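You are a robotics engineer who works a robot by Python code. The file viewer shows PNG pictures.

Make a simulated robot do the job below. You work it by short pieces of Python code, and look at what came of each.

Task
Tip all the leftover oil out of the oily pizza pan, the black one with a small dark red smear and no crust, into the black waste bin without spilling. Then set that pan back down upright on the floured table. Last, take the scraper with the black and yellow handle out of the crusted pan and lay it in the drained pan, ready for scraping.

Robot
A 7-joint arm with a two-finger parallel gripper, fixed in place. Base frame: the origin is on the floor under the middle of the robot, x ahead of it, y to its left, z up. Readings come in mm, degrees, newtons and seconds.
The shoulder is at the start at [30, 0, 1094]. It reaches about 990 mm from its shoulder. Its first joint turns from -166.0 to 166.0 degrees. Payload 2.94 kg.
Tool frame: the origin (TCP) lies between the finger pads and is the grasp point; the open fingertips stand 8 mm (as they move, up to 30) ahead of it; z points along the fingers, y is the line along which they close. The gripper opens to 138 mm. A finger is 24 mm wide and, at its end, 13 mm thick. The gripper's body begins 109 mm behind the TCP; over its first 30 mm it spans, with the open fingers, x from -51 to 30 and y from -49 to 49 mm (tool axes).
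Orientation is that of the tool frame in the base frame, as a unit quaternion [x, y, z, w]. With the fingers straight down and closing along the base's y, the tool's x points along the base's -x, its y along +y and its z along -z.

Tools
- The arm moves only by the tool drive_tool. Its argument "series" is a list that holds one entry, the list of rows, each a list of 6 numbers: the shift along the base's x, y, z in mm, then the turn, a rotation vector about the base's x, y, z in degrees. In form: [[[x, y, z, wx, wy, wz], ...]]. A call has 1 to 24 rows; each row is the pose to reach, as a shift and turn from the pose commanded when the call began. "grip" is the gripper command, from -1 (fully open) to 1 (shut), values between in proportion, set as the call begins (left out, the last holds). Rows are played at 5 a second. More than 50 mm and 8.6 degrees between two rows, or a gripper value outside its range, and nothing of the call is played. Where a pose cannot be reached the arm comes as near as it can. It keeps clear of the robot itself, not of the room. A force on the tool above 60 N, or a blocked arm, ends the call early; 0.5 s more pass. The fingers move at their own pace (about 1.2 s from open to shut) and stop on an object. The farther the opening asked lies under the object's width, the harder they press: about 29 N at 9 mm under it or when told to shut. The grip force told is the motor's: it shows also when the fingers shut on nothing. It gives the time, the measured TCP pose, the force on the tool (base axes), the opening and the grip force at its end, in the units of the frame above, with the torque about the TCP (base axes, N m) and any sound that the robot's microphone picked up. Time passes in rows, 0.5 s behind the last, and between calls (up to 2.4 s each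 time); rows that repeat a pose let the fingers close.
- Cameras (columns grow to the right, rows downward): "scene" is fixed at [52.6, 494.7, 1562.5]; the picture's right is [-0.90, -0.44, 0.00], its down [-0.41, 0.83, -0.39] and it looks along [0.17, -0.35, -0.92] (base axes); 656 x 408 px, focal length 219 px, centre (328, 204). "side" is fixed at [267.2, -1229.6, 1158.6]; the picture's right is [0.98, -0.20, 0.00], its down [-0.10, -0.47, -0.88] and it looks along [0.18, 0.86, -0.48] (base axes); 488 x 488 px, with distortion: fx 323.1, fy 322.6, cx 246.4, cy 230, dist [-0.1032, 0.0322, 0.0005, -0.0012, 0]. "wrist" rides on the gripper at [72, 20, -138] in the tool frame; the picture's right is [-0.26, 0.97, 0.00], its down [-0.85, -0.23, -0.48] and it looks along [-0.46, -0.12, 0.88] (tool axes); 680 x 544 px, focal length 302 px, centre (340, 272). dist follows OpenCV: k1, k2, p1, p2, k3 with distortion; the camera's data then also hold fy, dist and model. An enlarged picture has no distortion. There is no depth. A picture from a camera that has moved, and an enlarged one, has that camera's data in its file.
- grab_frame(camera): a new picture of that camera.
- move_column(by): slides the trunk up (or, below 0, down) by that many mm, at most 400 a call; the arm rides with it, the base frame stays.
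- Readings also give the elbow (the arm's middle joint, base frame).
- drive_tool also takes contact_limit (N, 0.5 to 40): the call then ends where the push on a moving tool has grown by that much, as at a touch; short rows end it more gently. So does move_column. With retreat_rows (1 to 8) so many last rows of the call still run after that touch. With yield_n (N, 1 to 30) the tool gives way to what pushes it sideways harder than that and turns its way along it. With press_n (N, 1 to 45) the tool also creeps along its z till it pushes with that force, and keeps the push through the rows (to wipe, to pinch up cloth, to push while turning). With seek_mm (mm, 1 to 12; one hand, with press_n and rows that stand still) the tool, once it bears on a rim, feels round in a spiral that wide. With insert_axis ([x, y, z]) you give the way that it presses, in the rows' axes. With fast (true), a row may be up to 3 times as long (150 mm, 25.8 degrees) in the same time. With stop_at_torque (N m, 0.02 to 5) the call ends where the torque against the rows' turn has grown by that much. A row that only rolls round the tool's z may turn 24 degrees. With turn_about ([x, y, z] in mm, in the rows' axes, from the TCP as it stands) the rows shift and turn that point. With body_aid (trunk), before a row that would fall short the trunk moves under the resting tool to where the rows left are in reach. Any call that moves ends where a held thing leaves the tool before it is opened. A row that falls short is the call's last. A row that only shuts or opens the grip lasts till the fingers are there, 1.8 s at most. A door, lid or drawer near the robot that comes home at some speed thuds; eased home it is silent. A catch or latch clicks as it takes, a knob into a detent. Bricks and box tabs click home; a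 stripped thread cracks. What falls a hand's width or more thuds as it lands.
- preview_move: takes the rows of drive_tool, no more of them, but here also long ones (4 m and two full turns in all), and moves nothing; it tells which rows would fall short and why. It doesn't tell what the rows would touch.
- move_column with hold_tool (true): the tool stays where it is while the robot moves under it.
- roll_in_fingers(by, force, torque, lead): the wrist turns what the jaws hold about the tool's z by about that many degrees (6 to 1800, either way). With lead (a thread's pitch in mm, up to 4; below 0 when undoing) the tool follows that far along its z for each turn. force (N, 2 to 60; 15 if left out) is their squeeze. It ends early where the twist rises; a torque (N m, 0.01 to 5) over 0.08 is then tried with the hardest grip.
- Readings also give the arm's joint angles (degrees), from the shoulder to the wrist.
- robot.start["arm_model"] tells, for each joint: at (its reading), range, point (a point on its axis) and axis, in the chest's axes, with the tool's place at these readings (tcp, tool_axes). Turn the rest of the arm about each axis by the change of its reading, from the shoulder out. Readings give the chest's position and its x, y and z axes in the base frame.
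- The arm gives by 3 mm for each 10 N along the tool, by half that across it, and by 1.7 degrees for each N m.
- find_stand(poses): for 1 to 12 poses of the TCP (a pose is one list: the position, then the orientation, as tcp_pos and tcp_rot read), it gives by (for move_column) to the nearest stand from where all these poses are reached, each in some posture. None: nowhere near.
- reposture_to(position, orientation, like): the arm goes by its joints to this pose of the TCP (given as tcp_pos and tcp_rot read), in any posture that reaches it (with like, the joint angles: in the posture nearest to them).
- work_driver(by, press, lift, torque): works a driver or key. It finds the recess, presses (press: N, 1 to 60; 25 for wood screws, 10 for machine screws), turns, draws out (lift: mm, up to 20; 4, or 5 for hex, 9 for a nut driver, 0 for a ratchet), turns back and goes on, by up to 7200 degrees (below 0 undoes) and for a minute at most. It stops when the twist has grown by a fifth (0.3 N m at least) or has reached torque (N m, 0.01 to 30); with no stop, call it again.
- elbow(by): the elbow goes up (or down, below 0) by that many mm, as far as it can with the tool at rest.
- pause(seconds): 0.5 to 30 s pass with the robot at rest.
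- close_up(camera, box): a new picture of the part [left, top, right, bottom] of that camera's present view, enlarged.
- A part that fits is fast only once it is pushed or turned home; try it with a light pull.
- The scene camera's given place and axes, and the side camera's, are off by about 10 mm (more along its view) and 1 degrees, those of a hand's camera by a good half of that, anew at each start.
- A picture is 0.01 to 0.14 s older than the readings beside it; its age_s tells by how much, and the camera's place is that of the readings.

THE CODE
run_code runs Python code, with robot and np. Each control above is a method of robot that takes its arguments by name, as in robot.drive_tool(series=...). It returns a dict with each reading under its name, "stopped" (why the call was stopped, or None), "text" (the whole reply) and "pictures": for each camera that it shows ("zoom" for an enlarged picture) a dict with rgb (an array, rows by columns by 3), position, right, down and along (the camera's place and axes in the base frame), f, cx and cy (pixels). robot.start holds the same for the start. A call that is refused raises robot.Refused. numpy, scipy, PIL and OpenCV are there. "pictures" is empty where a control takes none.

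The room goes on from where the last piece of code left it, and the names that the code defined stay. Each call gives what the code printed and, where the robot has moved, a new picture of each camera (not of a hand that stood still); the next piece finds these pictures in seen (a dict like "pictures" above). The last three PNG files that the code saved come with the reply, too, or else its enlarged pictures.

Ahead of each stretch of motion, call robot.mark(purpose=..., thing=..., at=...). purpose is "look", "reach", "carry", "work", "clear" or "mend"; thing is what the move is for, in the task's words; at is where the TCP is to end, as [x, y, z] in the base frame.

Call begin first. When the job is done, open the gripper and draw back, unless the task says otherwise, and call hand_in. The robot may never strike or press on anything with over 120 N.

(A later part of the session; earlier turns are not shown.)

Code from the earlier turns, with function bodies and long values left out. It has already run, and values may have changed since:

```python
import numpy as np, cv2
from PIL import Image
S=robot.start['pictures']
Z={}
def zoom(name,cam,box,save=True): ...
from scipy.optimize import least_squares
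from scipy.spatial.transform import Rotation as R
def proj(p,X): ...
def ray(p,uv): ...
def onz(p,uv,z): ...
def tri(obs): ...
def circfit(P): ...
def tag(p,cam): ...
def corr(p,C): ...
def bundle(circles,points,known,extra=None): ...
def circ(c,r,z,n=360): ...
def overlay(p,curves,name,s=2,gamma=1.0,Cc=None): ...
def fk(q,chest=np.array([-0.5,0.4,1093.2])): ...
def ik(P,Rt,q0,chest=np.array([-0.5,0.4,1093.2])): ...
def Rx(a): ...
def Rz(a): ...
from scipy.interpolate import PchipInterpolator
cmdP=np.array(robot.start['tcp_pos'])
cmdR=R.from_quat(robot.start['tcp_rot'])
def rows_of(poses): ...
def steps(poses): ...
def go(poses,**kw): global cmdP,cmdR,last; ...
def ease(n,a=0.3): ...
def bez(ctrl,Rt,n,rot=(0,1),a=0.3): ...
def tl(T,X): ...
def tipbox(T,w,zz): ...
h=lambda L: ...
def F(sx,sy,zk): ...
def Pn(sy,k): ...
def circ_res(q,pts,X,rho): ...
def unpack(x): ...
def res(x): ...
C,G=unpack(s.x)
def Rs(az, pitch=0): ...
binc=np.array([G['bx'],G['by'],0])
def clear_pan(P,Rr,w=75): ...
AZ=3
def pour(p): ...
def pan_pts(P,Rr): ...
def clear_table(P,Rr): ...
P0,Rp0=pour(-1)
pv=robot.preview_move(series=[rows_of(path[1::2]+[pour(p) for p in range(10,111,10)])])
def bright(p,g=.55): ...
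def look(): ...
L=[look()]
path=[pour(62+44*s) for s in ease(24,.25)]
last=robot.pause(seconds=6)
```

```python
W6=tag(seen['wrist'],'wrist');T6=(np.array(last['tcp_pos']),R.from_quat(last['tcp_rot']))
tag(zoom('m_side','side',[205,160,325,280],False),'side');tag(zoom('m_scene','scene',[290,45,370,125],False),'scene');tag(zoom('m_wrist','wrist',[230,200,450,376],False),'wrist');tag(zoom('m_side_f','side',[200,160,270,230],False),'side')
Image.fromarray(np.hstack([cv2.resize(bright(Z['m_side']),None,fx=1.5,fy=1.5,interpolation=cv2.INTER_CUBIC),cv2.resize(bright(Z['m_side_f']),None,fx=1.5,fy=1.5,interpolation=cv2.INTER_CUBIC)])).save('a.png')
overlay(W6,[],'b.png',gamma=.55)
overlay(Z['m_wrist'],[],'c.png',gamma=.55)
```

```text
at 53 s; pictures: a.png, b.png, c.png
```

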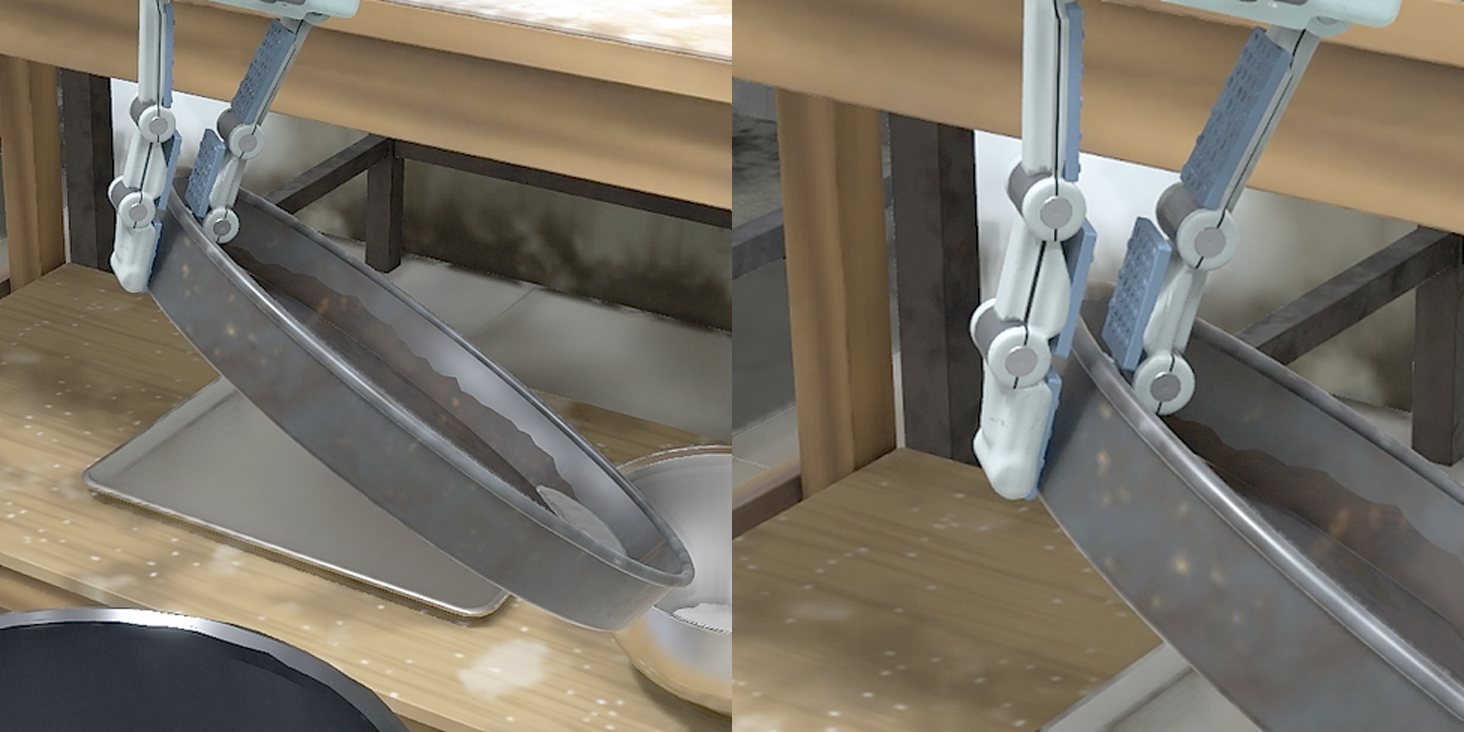

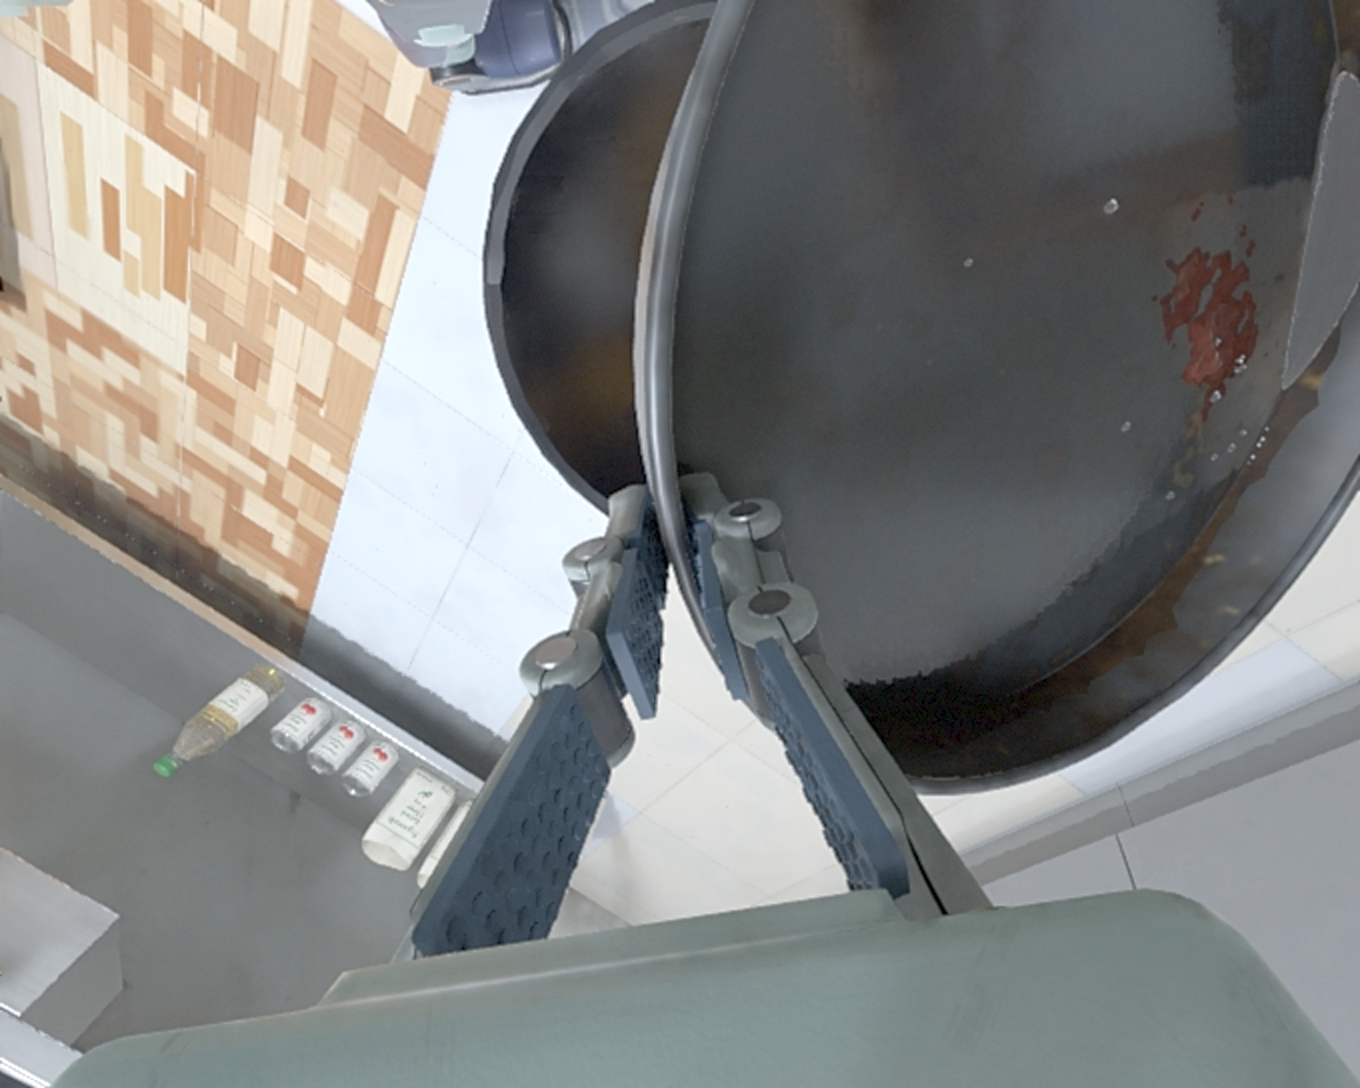

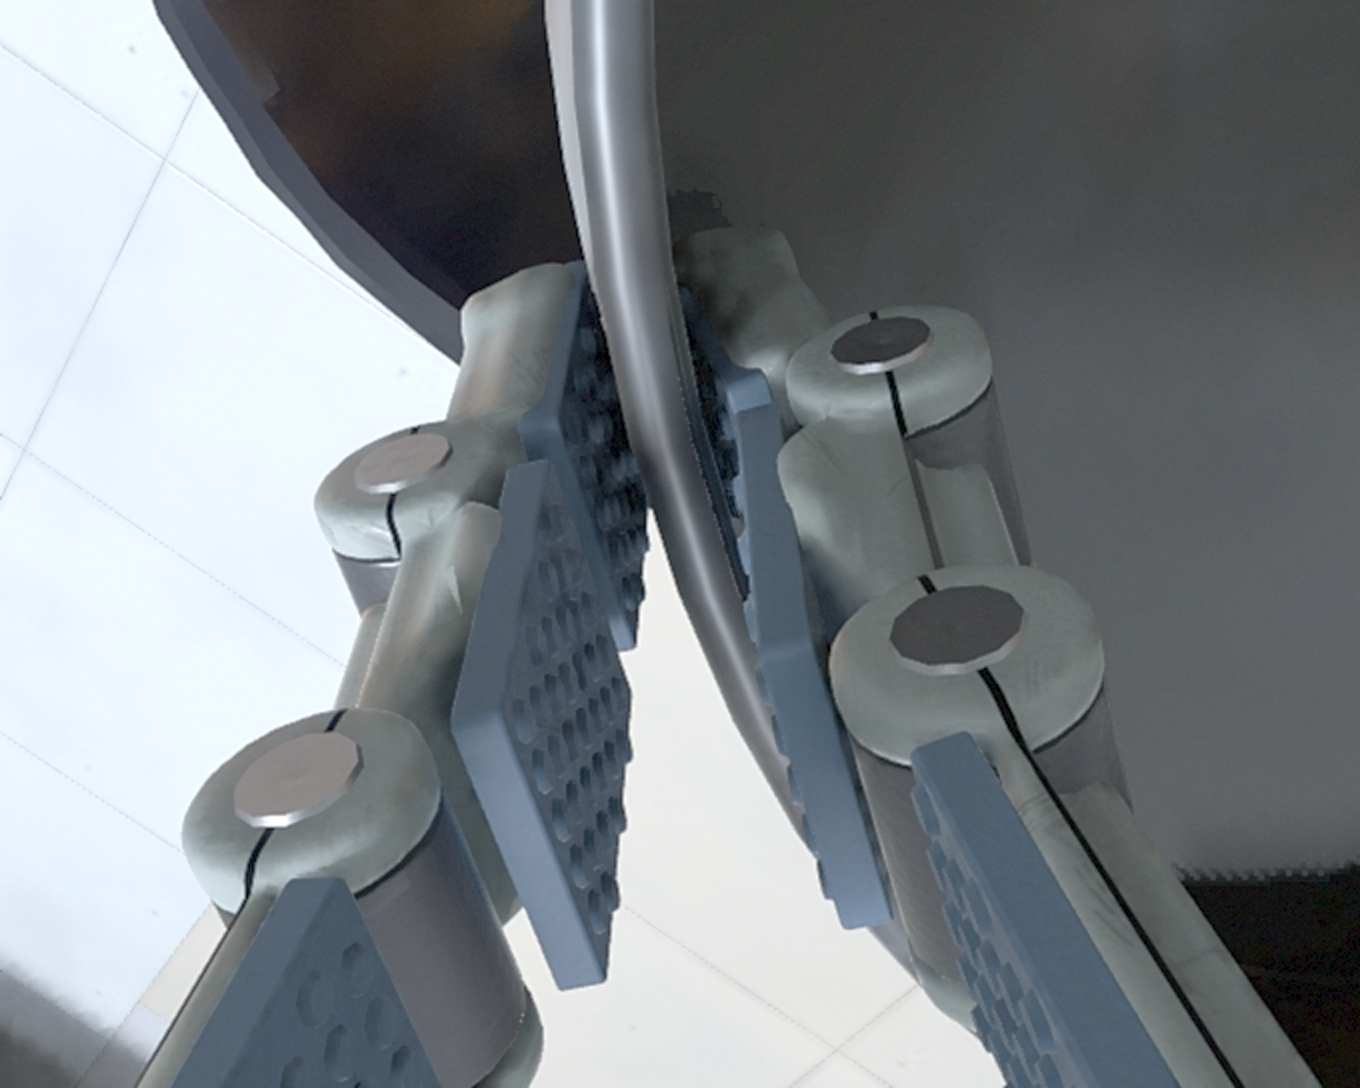

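```python
a=zoom('fl_side','side',[230,270,440,480],False);Image.fromarray(cv2.resize(a['rgb'],None,fx=2,fy=2,interpolation=cv2.INTER_CUBIC)).save('a.png')
b=zoom('fl_scene','scene',[260,70,400,200],False);Image.fromarray(cv2.resize(b['rgb'],None,fx=2,fy=2,interpolation=cv2.INTER_CUBIC)).save('b.png')
n1=robot.grab_frame(camera='side')['pictures']['side']['rgb'].astype(float);n2=robot.grab_frame(camera='scene')['pictures']['scene']['rgb'].astype(float)
d1=np.clip(128+4*(n1-S['side']['rgb']),0,255).astype(np.uint8);d2=np.clip(128+4*(n2-S['scene']['rgb']),0,255).astype(np.uint8)
Image.fromarray(np.hstack([cv2.resize(d1,(732,732)),cv2.resize(d2[:244,200:444],(732,732))])).save('c.png')
```

```text
at 53 s; pictures: a.png, b.png, c.png
```

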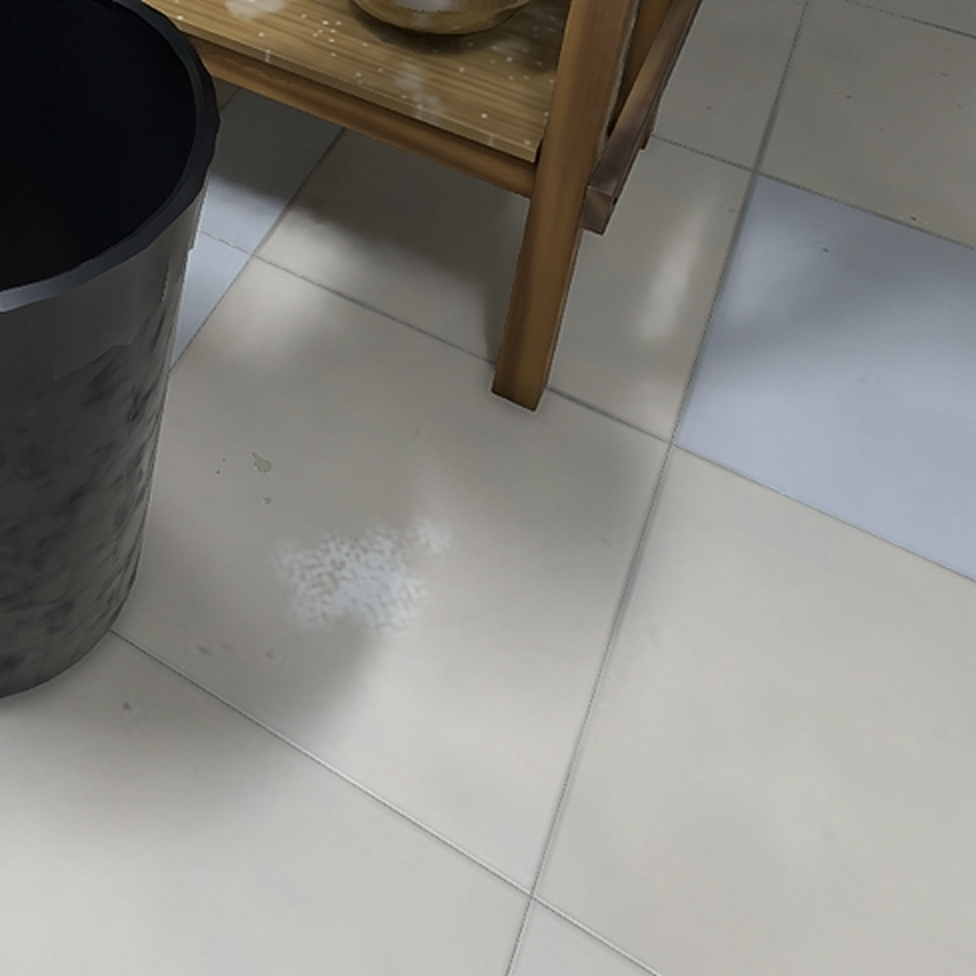

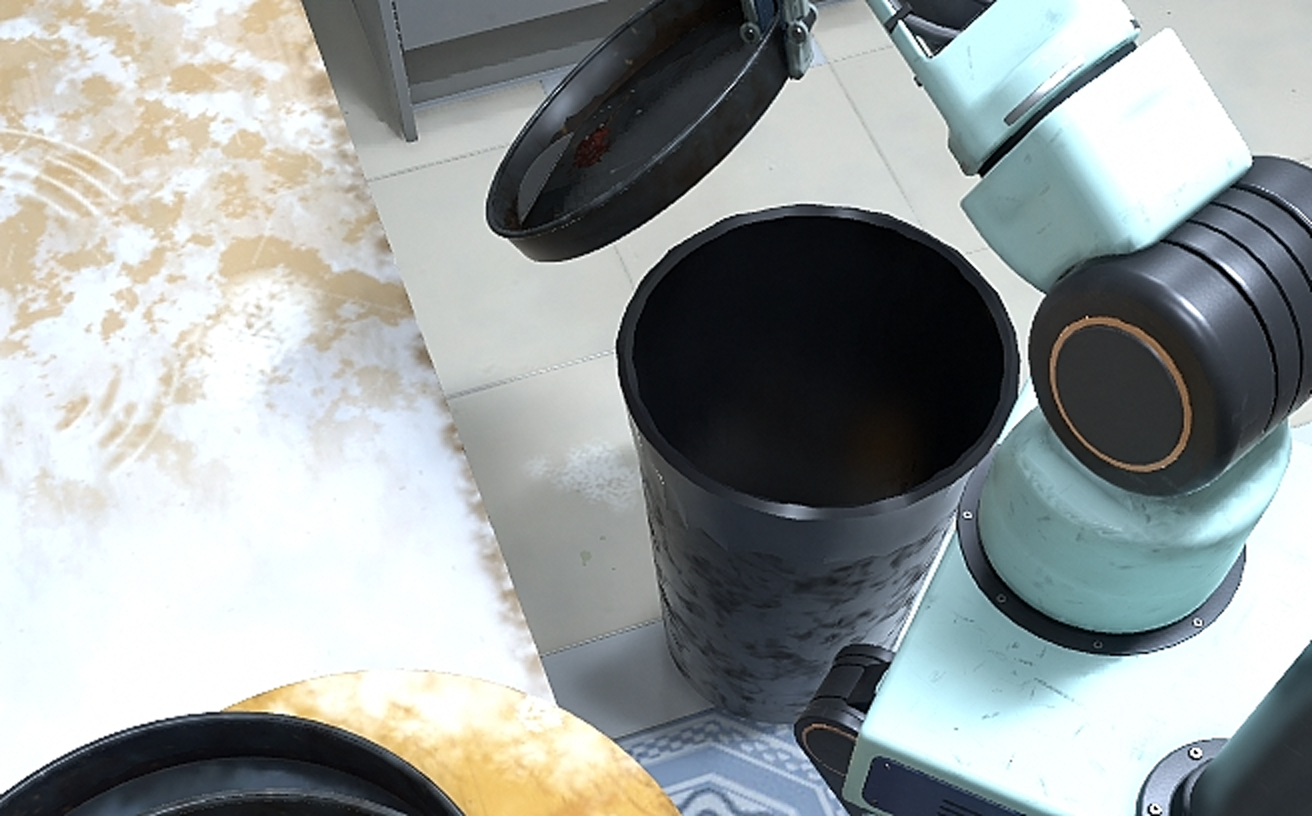

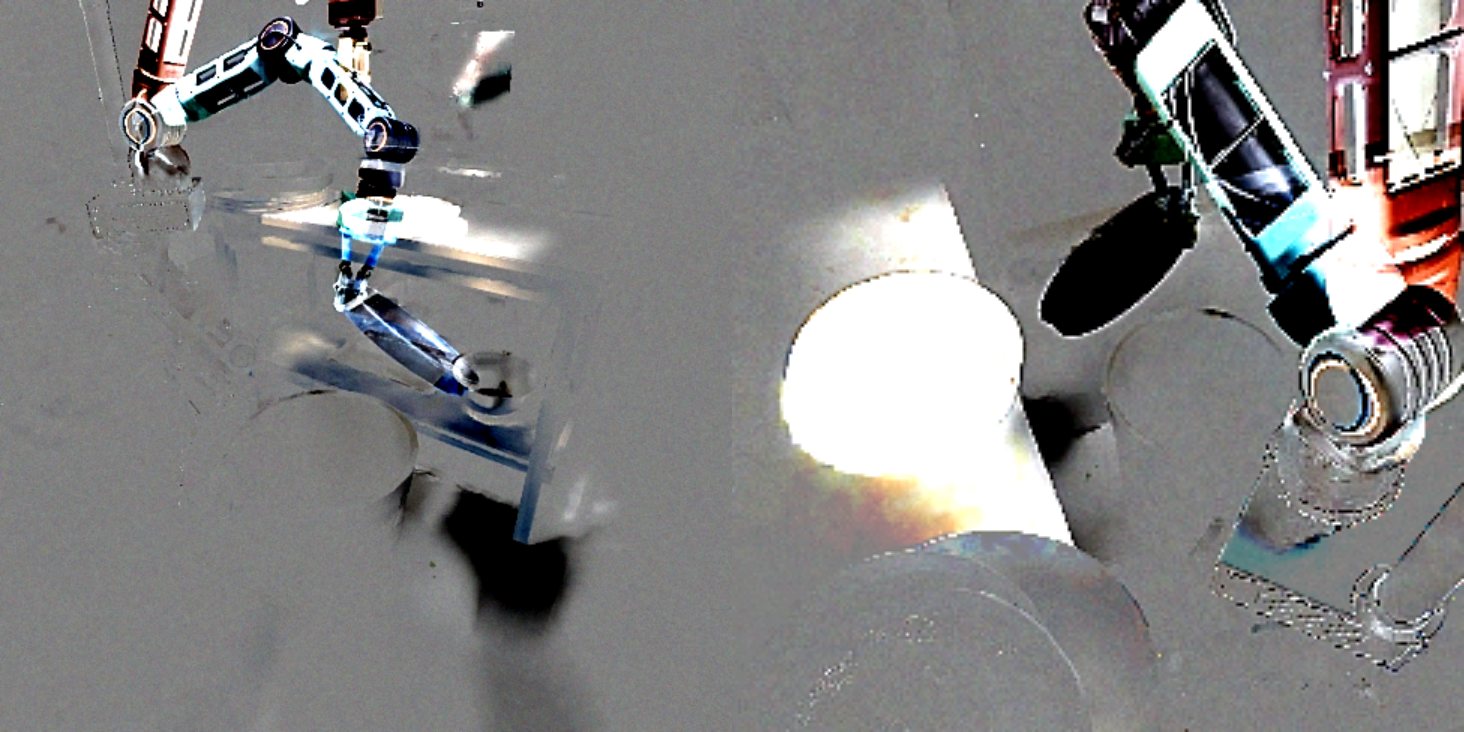

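```python
def panpose(x): # centre of rim in tool frame, pan axes (x, d, n) in tool frame
    return np.array(x[:3]),R.from_euler('y',x[4],degrees=True)*Rx(x[3])*R.from_matrix(np.diag([-1,1,-1.]))
def pancirc(T,x,r,dz,n=360):
    c,Rp=panpose(x);return tl(T,c+Rp.apply(circ([0,0],r,dz,n)))
q15=lambda L:[(a/1.5,b/1.5) for a,b in L]
obs=[(W6,h([(733,0),(700,100),(668,220),(654,350),(660,470),(690,580),(950,787),(1050,772),(1150,718),(1250,625),(1330,515)]),156.4,0,0),
     (Z['m_side'],q15([(300,221),(450,320),(600,452),(680,540),(694,572)]),156.4,0,2.5),
     (Z['m_side'],q15([(200,358),(300,447),(400,525),(500,588),(600,629)]),151,-38,0)]
def fitpan(obs,T,x0):
    s=least_squares(lambda x:np.concatenate([np.array(circ_res(corr(p,C),pts,pancirc(T,x,r,dz),rho))*(1 if p['cam']=='wrist' else .4) for p,pts,r,dz,rho in obs]),x0)
    print(s.x,np.std(s.fun));return s.x
xp=fitpan(obs,T6,[0,150,40,19,0])
c,Rp=panpose(xp);nw=(T6[1]*Rp).apply([0,0,1]);print('tilt',np.degrees(np.arccos(nw[2])),'az',np.degrees(np.arctan2(nw[1],nw[0])),'lip tool',c+Rp.apply([0,156.4,0]),'near',c+Rp.apply([0,-156.4,0]),'lip',tl(T6,c+Rp.apply([0,156.4,0])))
near=c+Rp.apply([0,-156.4,0])
def lip_tool(al): return near+313*np.array([0,np.cos(np.radians(al)),np.sin(np.radians(al))])
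def hold(az,tilt,al,lip): 
    Rr=Rs(az,90+tilt-al);return np.array(lip)-Rr.apply(lip_tool(al)),Rr
for az in (60,75,90,105):
    q=np.array(last['joint angles']);print(az)
    for a_,tilt,al,off,lz in [(az/2,36,19,120,590),(az,38,19,40,540),(az,55,15,0,520),(az,70,10,-20,520),(az,85,9,-20,520),(az,100,9,-20,520),(az,108,9,-20,520)]:
        P,Rr=hold(a_,tilt,al,binc+[0,0,lz]+Rs(a_).apply([0,0,off]));q,e=ik(P,Rr,q);w=fk(q)[2][5]
        print('  ',tilt,P,q,round(e,1),fk(q)[2][3],w,round((442-w[0]-w[1])/2**.5))
```

```text
[  3.6 149.3  42.8  22.3  -0.7] 1.0419596409434069
tilt 38.3671488804169 az 4.006827602965064 lip tool [  2.9 294.1 102.1] near [  4.4   4.6 -16.4] lip [ 647.7 -424.1  639.3]
60
   36 [ 213.8 -518.   759.6] [ 39.3  58.6 -33.   91.   18.   37.  -12.8] 0.1 [ 267.  -218.3 1256.1] [ 282.7 -478.3 1019.7] 451
   38 [ 230.6 -632.6  718.7] [ 52.5  68.9 -24.   70.6  10.8  32.9 -38.3] 0.0 [ 229.5 -283.5 1193.8] [ 274.9 -555.8  975.9] 511
   55 [ 241.9 -612.9  766.8] [ 27.2  71.2 -45.9  86.7  11.3  19.7 -22. ] 0.0 [ 328.3 -180.5 1186.7] [ 329.3 -461.5  975.2] 406
   70 [ 266.9 -569.5  809.9] [  3.1  86.4 -63.8  94.8  13.6  20.8  -4.2] 0.0 [ 387.5  -49.8 1100.9] [ 384.7 -365.6  945.9] 299
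   85 [ 306.6 -500.9  832.3] [-14.2 101.3 -70.9  95.3  12.7  33.7  10.7] 0.0 [ 377.4   55.  1011.3] [ 438.5 -272.4  898.1] 195
   100 [ 347.7 -429.6  833.1] [-24.6 113.5 -73.2  87.4   9.3  52.5  21.7] 0.0 [339.6 106.5 940.6] [ 483.7 -194.1  828.4] 108
   108 [ 369.4 -392.2  824.8] [-26.7 118.  -72.9  79.7   5.1  64.   27.3] 0.0 [323.9 111.9 915.3] [ 503.7 -159.5  782.3] 69
75
   36 [ 224.6 -533.2  759.6] [ 41.   58.7 -30.8  89.   15.6  35.6 -18. ] 0.1 [ 261.6 -224.7 1255.1] [ 287.8 -484.8 1019.7] 452
   38 [ 283.2 -653.1  718.7] [ 54.2  71.3 -19.1  62.5   7.9  34.  -49.4] 0.0 [ 225.9 -291.1 1178. ] [ 306.1 -567.5  975.9] 497
   55 [ 289.1 -631.2  766.8] [ 29.8  69.  -41.1  85.9  11.7  11.3 -36.3] 0.1 [ 318.  -190.7 1198. ] [ 334.3 -462.3  975.2] 403
   70 [ 302.  -582.8  809.9] [  2.7  84.4 -62.   99.9  22.6   3.9 -21.7] 0.0 [ 387.5  -46.5 1112.4] [ 363.  -355.3  945.9] 307
   85 [ 322.5 -506.3  832.3] [-20.1 105.6 -71.7 106.1  28.4  13.9  -4.5] 0.0 [363.4  88.2 985.7] [ 390.8 -251.4  898.2] 214
   100 [ 343.8 -426.7  833.1] [-36.  118.  -69.7 103.1  12.   31.7  23.1] 0.1 [301.  157.9 913.7] [ 414.2 -164.1  828.5] 136
   108 [ 355.  -385.   824.8] [-39.2 118.  -64.2  97.8  -3.1  43.6  39.2] 0.0 [289.9 172.8 911. ] [ 424.6 -125.5  782.3] 101
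90
   36 [ 237.3 -546.8  759.6] [ 42.7  58.8 -28.5  87.   13.3  34.4 -23.3] 0.1 [ 256.3 -230.8 1253.9] [ 293.6 -490.6 1019.7] 452
   38 [ 339.3 -659.4  718.7] [ 55.1  73.7 -13.9  55.5   5.5  35.2 -61.2] 0.1 [ 225.9 -295.2 1162.7] [ 339.3 -570.7  975.9] 476
   55 [ 339.3 -636.6  766.8] [ 34.5  65.8 -32.8  85.2  11.3   3.8 -52.5] 0.1 [ 299.4 -207.3 1214.6] [ 339.3 -461.9  975.2] 399
   70 [ 339.3 -586.6  809.9] [  9.6  73.8 -50.6 104.   30.5 -16.1 -48.2] 0.0 [ 372.   -84.  1172.5] [ 339.3 -351.1  945.9] 321
   85 [ 339.3 -507.3  832.3] [-12.8  88.8 -56.9 114.9  59.4 -21.7 -51.2] 0.1 [ 387.1   52.5 1082.1] [ 339.2 -243.5  898.2] 245
   100 [ 339.3 -425.   833.1] [-20.4  90.3 -43.7 115.8  93.  -43.6 -73.6] 0.1 [ 375.   103.6 1066.3] [ 339.2 -153.1  828.4] 181
   108 [ 339.3 -381.8  824.8] [-23.4  93.9 -37.7 112.1 104.3 -55.2 -78.4] 0.0 [ 365.7  123.1 1041.5] [ 339.3 -113.1  782.3] 153
105
   36 [ 251.7 -558.7  759.6] [ 44.3  58.9 -25.9  85.   11.   33.3 -28.6] 0.1 [ 251.2 -236.6 1252.6] [ 300.2 -495.6 1019.7] 451
   38 [ 395.2 -650.9  718.7] [ 55.2  75.5  -8.4  50.4   3.5  36.3 -73.5] 0.1 [ 229.  -295.6 1150.5] [ 372.2 -565.2  975.9] 449
   55 [ 389.3 -628.9  766.8] [ 41.9  62.3 -20.4  84.9   8.5  -1.9 -69.4] 0.1 [ 269.8 -231.4 1231.9] [ 344.1 -460.1  975.2] 395
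   70 [ 376.3 -580.6  809.9] [ 27.7  60.5 -28.3 106.9  22.3 -34.7 -70.6] 0.0 [ 312.4 -166.6 1244.2] [ 315.4 -353.1  945.9] 339
   85 [ 355.8 -504.   832.3] [ 16.9  65.2 -27.7 121.2  36.6 -62.  -67.4] 0.0 [ 349.6 -113.7 1216.7] [ 287.5 -249.1  898.1] 285
   100 [ 334.5 -424.5  833.1] [  8.8  76.5 -21.4 124.9  55.9 -84.  -62. ] 0.0 [ 380.8  -66.9 1146.4] [ 264.1 -161.8  828.4] 240
   108 [ 323.3 -382.8  824.8] [  5.8  84.1 -16.8 122.3  67.  -93.8 -59.6] 0.0 [ 388.1  -45.7 1097.9] [ 253.8 -123.3  782.3] 220
at 53 s; pictures: none, as the robot has not moved
```

```python
def pan_pts2(P,Rr,al):
    a=np.radians(al);d=np.array([0,np.cos(a),np.sin(a)]);n=np.array([0,np.sin(a),-np.cos(a)]);c=near+156.4*d;t=np.linspace(0,2*np.pi,90)[:,None];ex=np.array([1,0,0])
    return P+Rr.apply(np.concatenate([c+dz*n+r*(np.cos(t)*d+np.sin(t)*ex) for r,dz in[(159,0),(152,-38),(100,-38),(50,-38)]]))
def clear_bin(P,Rr,al):
    X=pan_pts2(P,Rr,al);rad=np.linalg.norm(X[:,:2]-binc[:2],axis=1);return np.hypot(rad-187,np.maximum(X[:,2]-505,0)).min()-8
def clear_tab2(P,Rr,al):
    X=pan_pts2(P,Rr,al);return np.hypot(np.maximum((442-X[:,0]-X[:,1])/2**.5,0),np.maximum(X[:,2]-832,0)).min()
AZ2=100
def pour2(p):
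    al=float(PchipInterpolator([100,106,125,145,200],[22.3,22.3,14,10,9])(p));lz=float(PchipInterpolator([100,106,135,200],[575,560,520,515])(p));off=float(PchipInterpolator([100,106,140,200],[40,30,-10,-15])(p))
    return hold(AZ2,p-90+al,al,binc+[0,0,lz]+Rs(AZ2).apply([0,0,off]))
lip0=cmdP+cmdR.apply(lip_tool(22.3));P1,R1=pour2(106);lip1=P1+R1.apply(lip_tool(22.3))
path=[]
for s_ in ease(24,.35):
    k=1-(1-s_)**1.5;lp=lip0+(lip1-lip0)*[k,k,s_]
    path.append(hold(3+(AZ2-3)*s_,16+22.3,22.3,lp))
print(steps(path),[round(clear_bin(*p,24)) for p in path],[round(clear_tab2(*p,20)) for p in path]);print(np.array([p[0] for p in path[::3]]))
print([(p,round(clear_bin(*pour2(p),23)),round(clear_bin(*pour2(p),8))) for p in range(106,190,10)])
pv=robot.preview_move(series=[rows_of(path[2::3]+[pour2(p) for p in np.linspace(111,188,16)])]);print(pv['text'])
```

```text
(np.float64(24.831392560019566), np.float64(5.420445612721701)) [131, 125, 116, 104, 92, 83, 77, 74, 74, 75, 75, 76, 76, 77, 77, 77, 78, 78, 77, 77, 76, 75, 74, 73] [98, 106, 119, 136, 155, 177, 199, 220, 239, 256, 270, 283, 293, 300, 306, 309, 309, 308, 305, 302, 298, 294, 291, 290]
[[ 395.2 -441.9  819.9]
 [ 364.5 -472.9  813.8]
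 [ 320.9 -529.   802.4]
 [ 293.4 -586.9  788.9]
 [ 289.7 -631.8  775.3]
 [ 307.1 -659.7  761.8]
 [ 339.9 -668.4  749.3]
 [ 370.5 -665.   741.1]]
[(106, 76, 123), (116, 54, 98), (126, 30, 74), (136, 24, 67), (146, 30, 70), (156, 42, 75), (166, 54, 81), (176, 69, 83), (186, 86, 82)]
every row is in reach
at 53 s; pictures: scene, wrist, side
```

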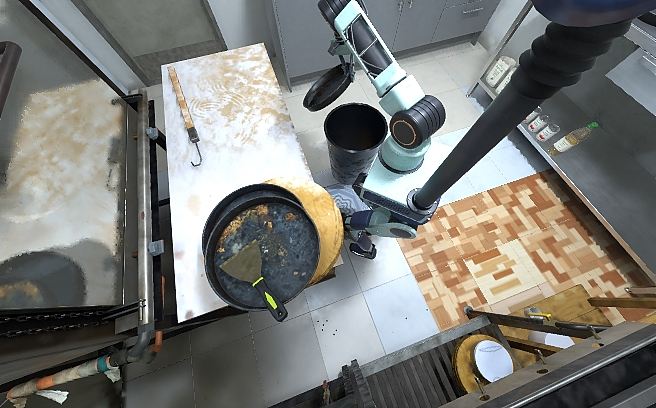

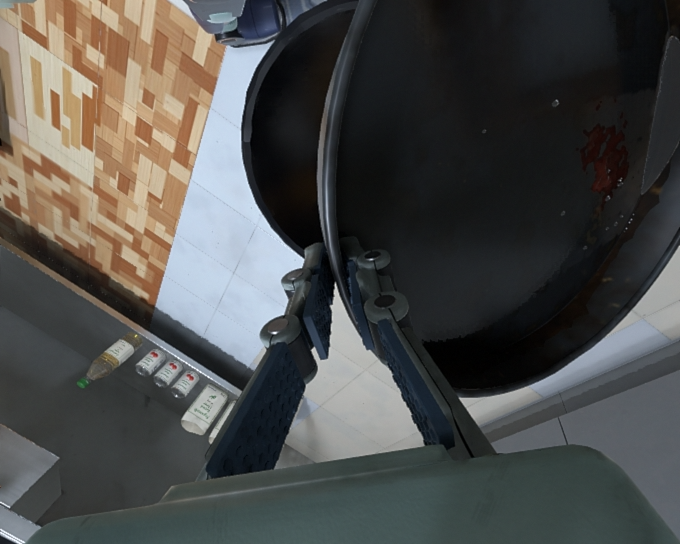

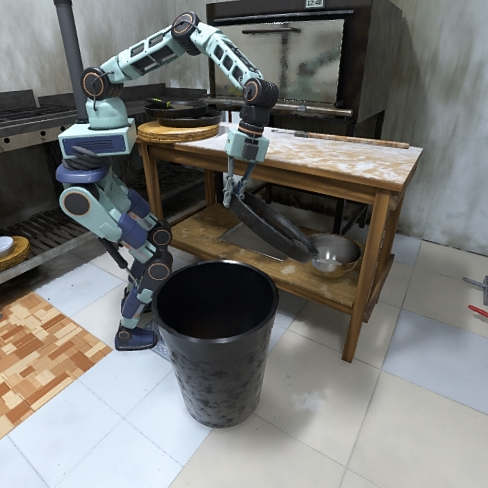

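```python
robot.mark(purpose='mend',thing='oily pizza pan',at=P1.tolist())
go(path)
tag(zoom('n_scene','scene',[295,45,415,165]),'scene');tag(zoom('n_side','side',[130,160,320,350]),'side');
```

```text
t: 59.3
tcp_pos: [378.1, -662.8, 737.6]
tcp_rot: [-0.088, 0.986, -0.14, 0.012]
ft_force: [0.4, -0.2, -6.5]
wrist_torque: [-0.68, -0.12, -0.01]
gripper_width: 12.0
grasp_force: 27.3
joint angles: [55.5, 76.4, -13.3, 44.7, 9.6, 44.5, -73.2]
elbow: [225.0, -300.1, 1146.0]
joints allow a turn about the tool's z of: [260.0, -110.0]
trunk travel left (down, up): [-314.0, 140.0]
chest position: [-0.2, -0.0, 1093.2]
chest axes: [[1.0, 0.0, -0.0003], [0.0, 1.0, 0.0005], [0.0003, -0.0005, 1.0]]
at 61 s; pictures: scene, wrist, side, n_scene.png, n_side.png
```

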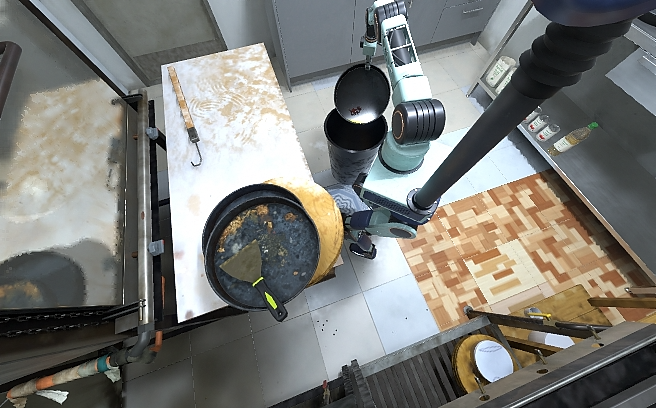

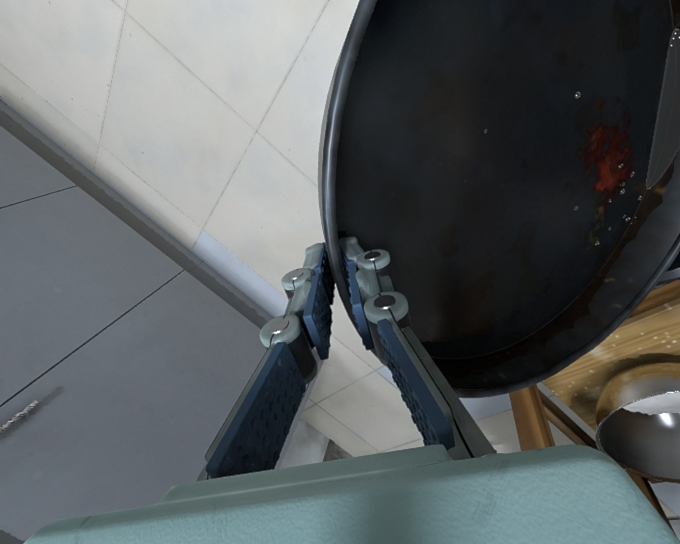

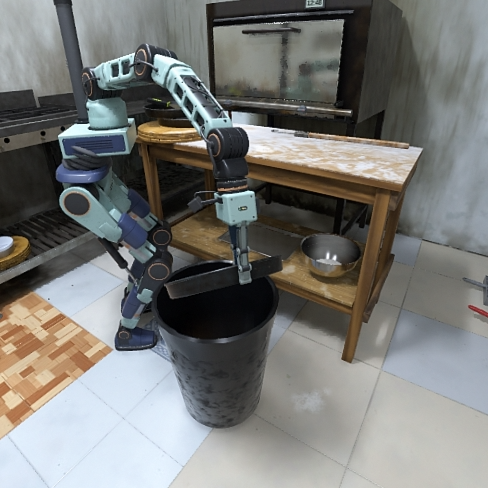

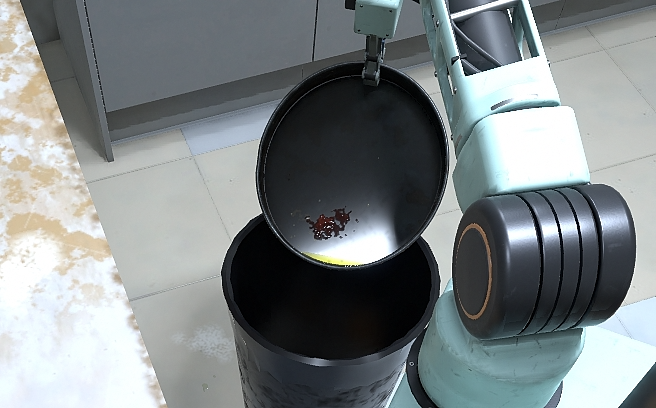

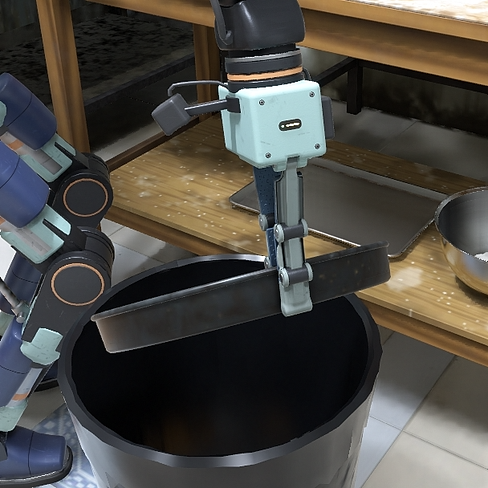

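```python
path=[pour2(106+44*s_) for s_ in ease(24,.25)];print(steps(path))
robot.mark(purpose='work',thing='oily pizza pan over the black waste bin',at=path[-1][0].tolist())
go(path)
tag(zoom('n_scene','scene',[295,45,415,165]),'scene');tag(zoom('n_side','side',[130,160,320,350]),'side');
```

```text
(np.float64(10.56617402415316), np.float64(2.240390774717625))
t: 67.5
tcp_pos: [361.6, -575.2, 807.0]
tcp_rot: [-0.075, 0.863, -0.498, 0.043]
ft_force: [-0.7, 0.0, -6.8]
wrist_torque: [-0.18, -0.05, -0.03]
gripper_width: 6.3
grasp_force: 28.0
joint angles: [20.0, 64.3, -36.2, 107.8, 26.4, -30.7, -63.0]
elbow: [339.2, -135.0, 1226.6]
joints allow a turn about the tool's z of: [360.0, -230.0]
trunk travel left (down, up): [-314.0, 140.0]
chest position: [-0.2, -0.0, 1092.9]
chest axes: [[1.0, 0.0, -0.0004], [0.0, 1.0, 0.0005], [0.0004, -0.0005, 1.0]]
at 69 s; pictures: scene, wrist, side, n_scene.png, n_side.png
```

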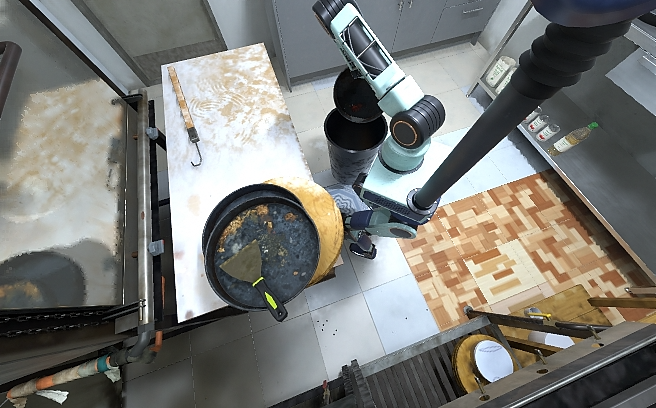

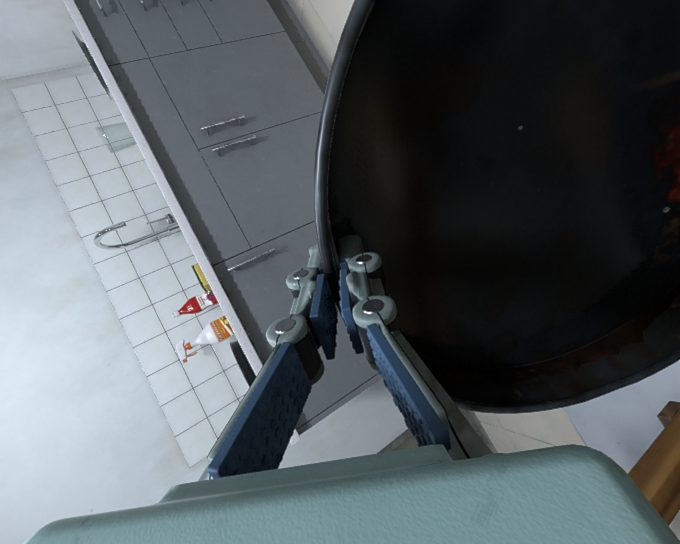

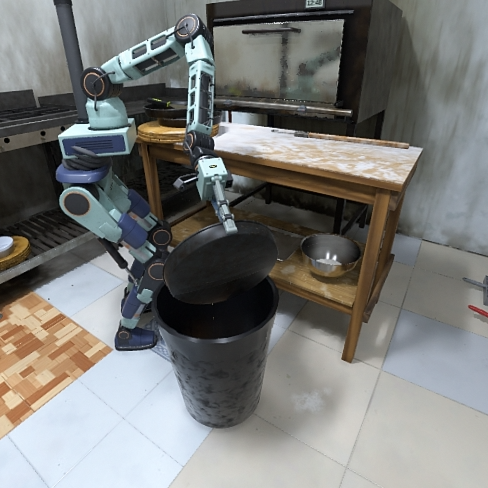

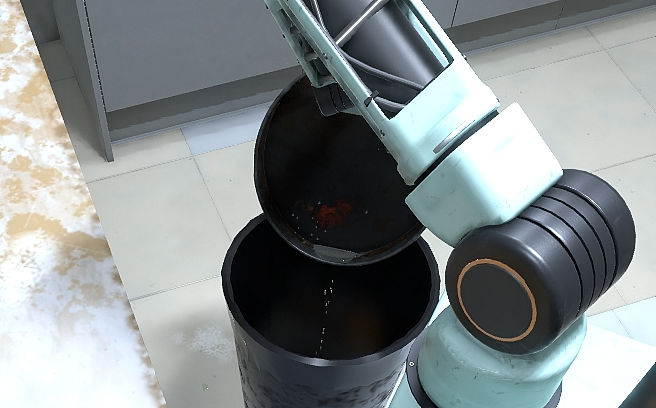

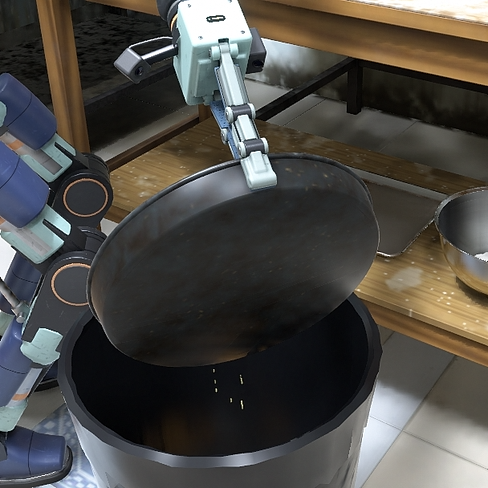

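```python
path=[pour2(150+33*s_) for s_ in ease(18,.3)];print(steps(path))
pv=robot.preview_move(series=[rows_of(path)]);print(pv['text'])
def look():
    a=zoom('t1','side',[172,258,254,340],False);b=zoom('t2','scene',[325,85,395,153],False)
    return np.hstack([cv2.resize(bright(a),(408,408)),bright(b)[:,80:540]])
if 'every row' in pv['text']:
    robot.mark(purpose='work',thing='oily pizza pan over the black waste bin',at=path[-1][0].tolist())
    go(path);Image.fromarray(look()).save('a.png')
```

```text
(np.float64(12.525468482901434), np.float64(2.3445010371661046))
every row is in reach
t: 76.5
tcp_pos: [331.0, -408.2, 824.5]
tcp_rot: [0.062, -0.685, 0.723, -0.062]
ft_force: [-1.1, -0.5, -5.8]
wrist_torque: [0.24, 0.02, 0.0]
gripper_width: 4.3
grasp_force: 27.3
joint angles: [-5.4, 83.2, -27.9, 121.9, 71.7, -71.6, -60.8]
elbow: [390.4, 19.1, 1106.6]
joints allow a turn about the tool's z of: [260.0, -120.0]
trunk travel left (down, up): [-314.0, 140.0]
chest position: [-0.2, -0.0, 1092.9]
chest axes: [[1.0, 0.0, -0.0004], [0.0, 1.0, 0.0005], [0.0004, -0.0005, 1.0]]
at 78 s; pictures: scene, wrist, side, a.png
```

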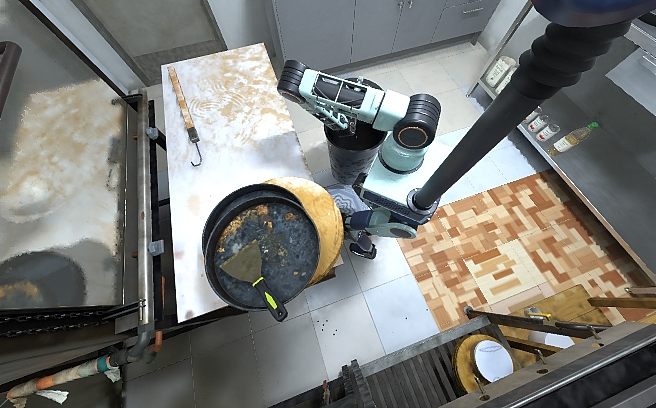

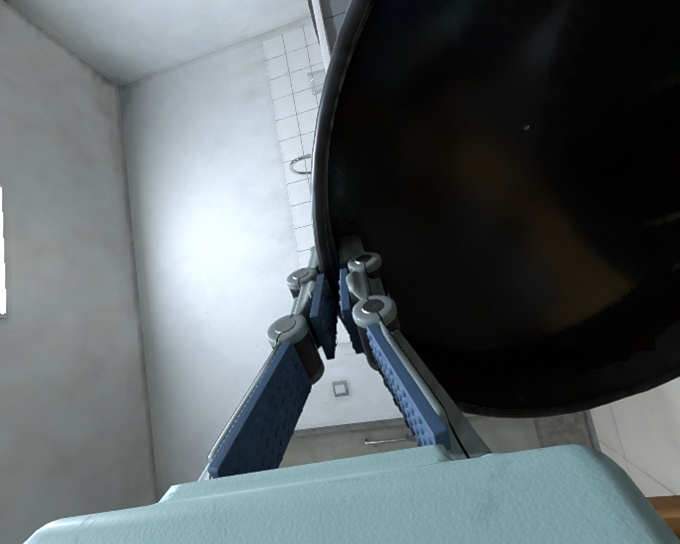

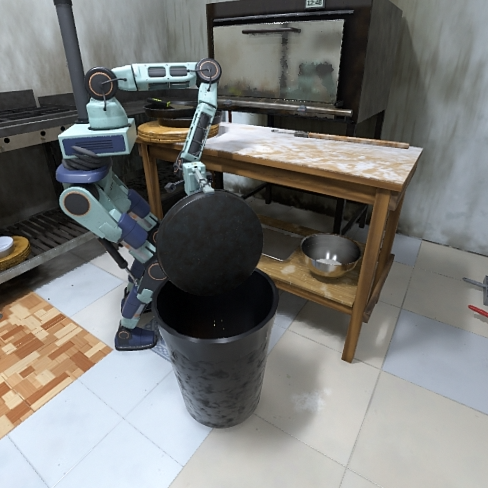

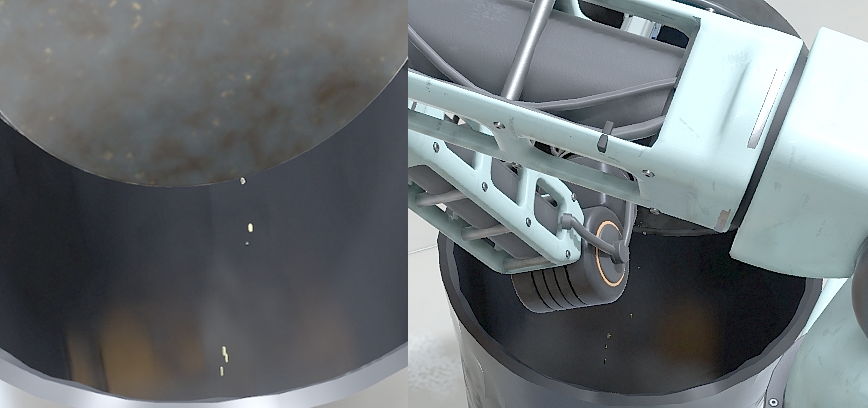

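```python
L=[]
for i in range(4):
    last=robot.pause(seconds=2.5);print(last['t'],last['gripper_width'],last.get('mean force'),last['wrist_torque'])
    L.append(bright(zoom('t1','side',[172,265,254,347],False)))
Image.fromarray(np.vstack([np.hstack(L[:2]),np.hstack(L[2:])])).save('a.png')
```

```text
80.9 4.3 [-0.14, 0.07, -5.98] [0.3, 0.05, 0.01]
83.5 4.3 [0.03, -0.16, -6.09] [0.3, 0.04, -0.01]
86.0 4.3 [0.02, 0.02, -6.1] [0.32, 0.06, -0.01]
88.5 4.3 [0.06, -0.05, -6.13] [0.3, 0.02, 0.0]
at 88 s; pictures: scene, wrist, side, a.png
```

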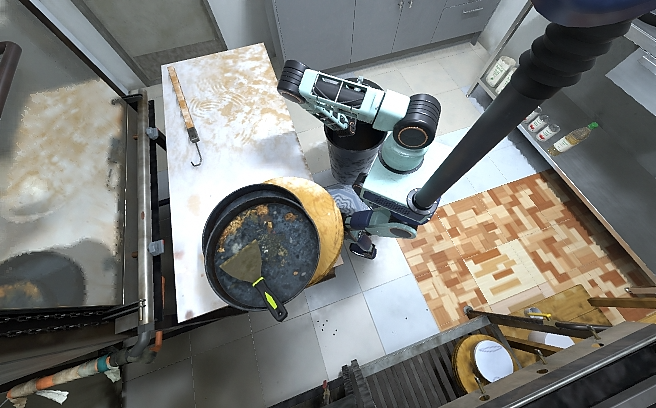

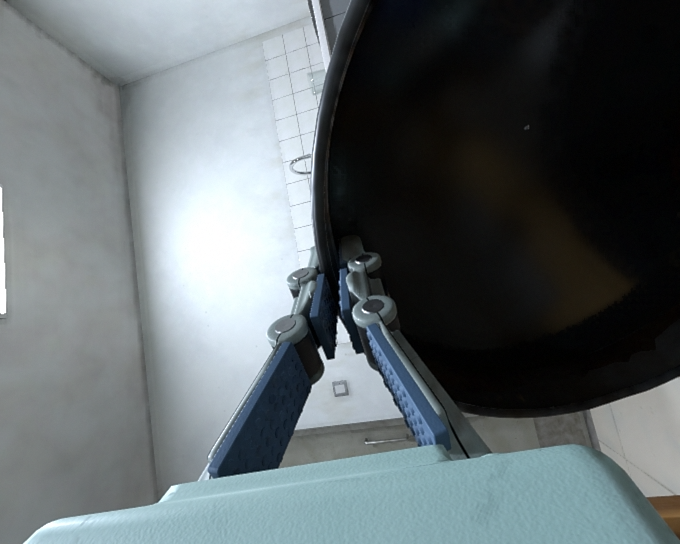

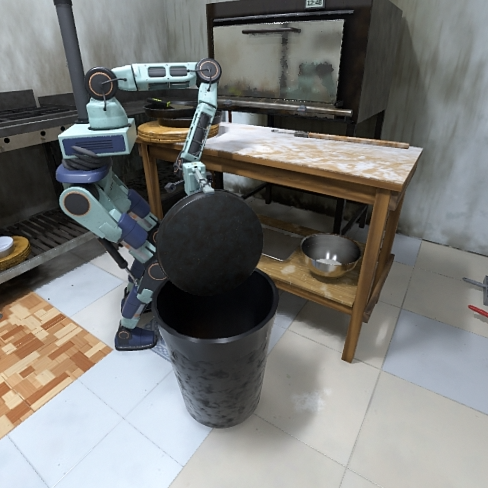

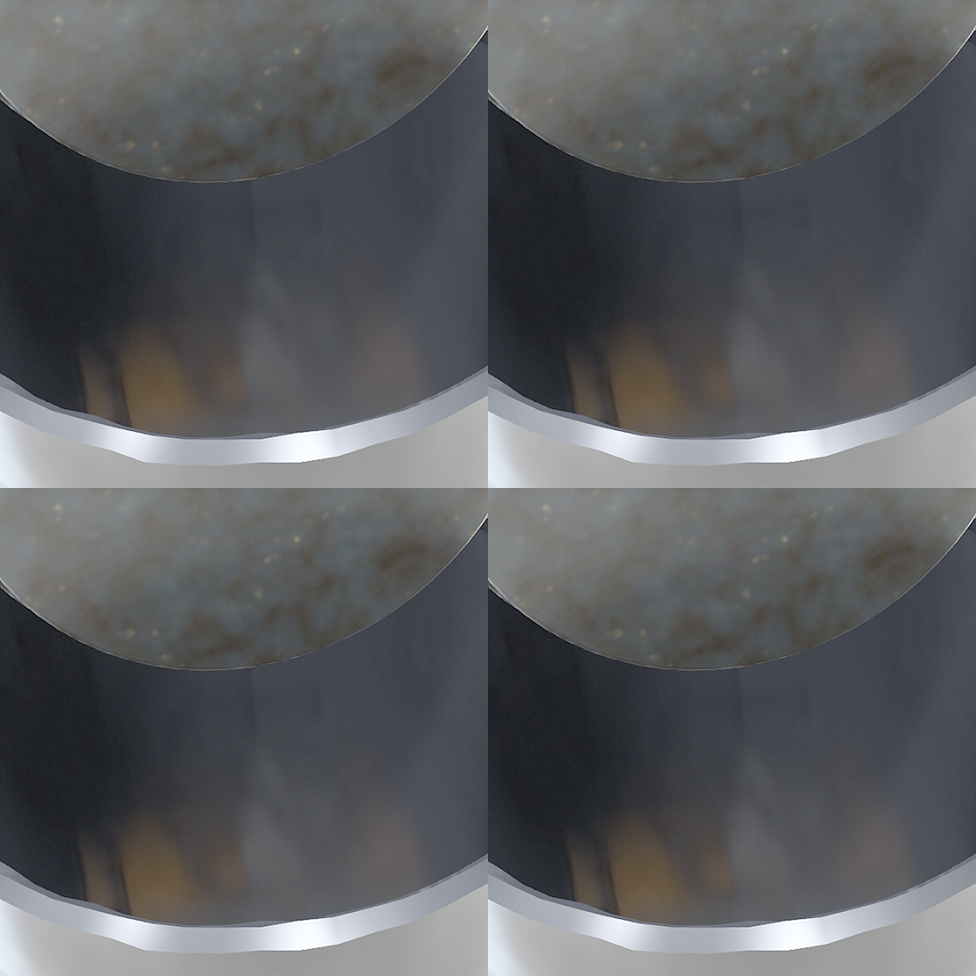

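```python
a=zoom('lip','scene',[335,95,395,135],False)
lip0=cmdP+cmdR.apply(lip_tool(9));path=[]
for s_ in ease(24,.35):
    p=183-65*s_;path.append(hold(AZ2-12*s_**2,p-81,9,lip0+np.array([15,70,215])*s_**1.6))
print(steps(path),[round(clear_bin(*p,24)) for p in path]);pv=robot.preview_move(series=[rows_of(path)]);print(pv['text'])
if 'every row' in pv['text']:
    robot.mark(purpose='work',thing='oily pizza pan over the black waste bin',at=path[-1][0].tolist())
    go(path)
    tag(zoom('n_scene','scene',[315,35,405,115],False),'scene');tag(zoom('n_side','side',[150,130,300,280],False),'side')
    W7=tag(last['pictures']['wrist'],'wrist');T7=(np.array(last['tcp_pos']),R.from_quat(last['tcp_rot']))
    overlay(Z['n_scene'],[],'a.png',gamma=.6);overlay(Z['n_side'],[],'b.png',gamma=.6);overlay(W7,[],'c.png',gamma=.55)
```

```text
(np.float64(17.957164697574292), np.float64(3.74874648082014)) [78, 77, 75, 73, 71, 70, 70, 71, 73, 77, 81, 87, 93, 101, 109, 118, 128, 138, 148, 157, 165, 171, 174, 176]
every row is in reach
t: 93.7
tcp_pos: [345.5, -647.8, 906.3]
tcp_rot: [0.017, 0.97, -0.244, -0.002]
ft_force: [0.1, 0.2, -5.6]
wrist_torque: [-0.67, 0.0, -0.03]
gripper_width: 4.8
grasp_force: 28.4
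joint angles: [34.8, 56.9, -43.1, 72.8, 31.0, 37.5, -73.6]
elbow: [276.3, -196.9, 1271.2]
joints allow a turn about the tool's z of: [260.0, -150.0]
trunk travel left (down, up): [-314.0, 140.0]
chest position: [0.5, -0.4, 1094.5]
chest axes: [[1.0, 0.0, -0.0002], [0.0, 1.0, 0.0008], [0.0002, -0.0008, 1.0]]
Traceback (most recent call last):
  File "code31", line 11, in <module>
    W7=tag(last['pictures']['wrist'],'wrist');T7=(np.array(last['tcp_pos']),R.from_quat(last['tcp_rot']))
           ~~~~~~~~~~~~~~~~^^^^^^^^^
KeyError: 'wrist'
at 95 s; pictures: scene, wrist, side, 106_zoom.png, 109_zoom.png, 110_zoom.png
```

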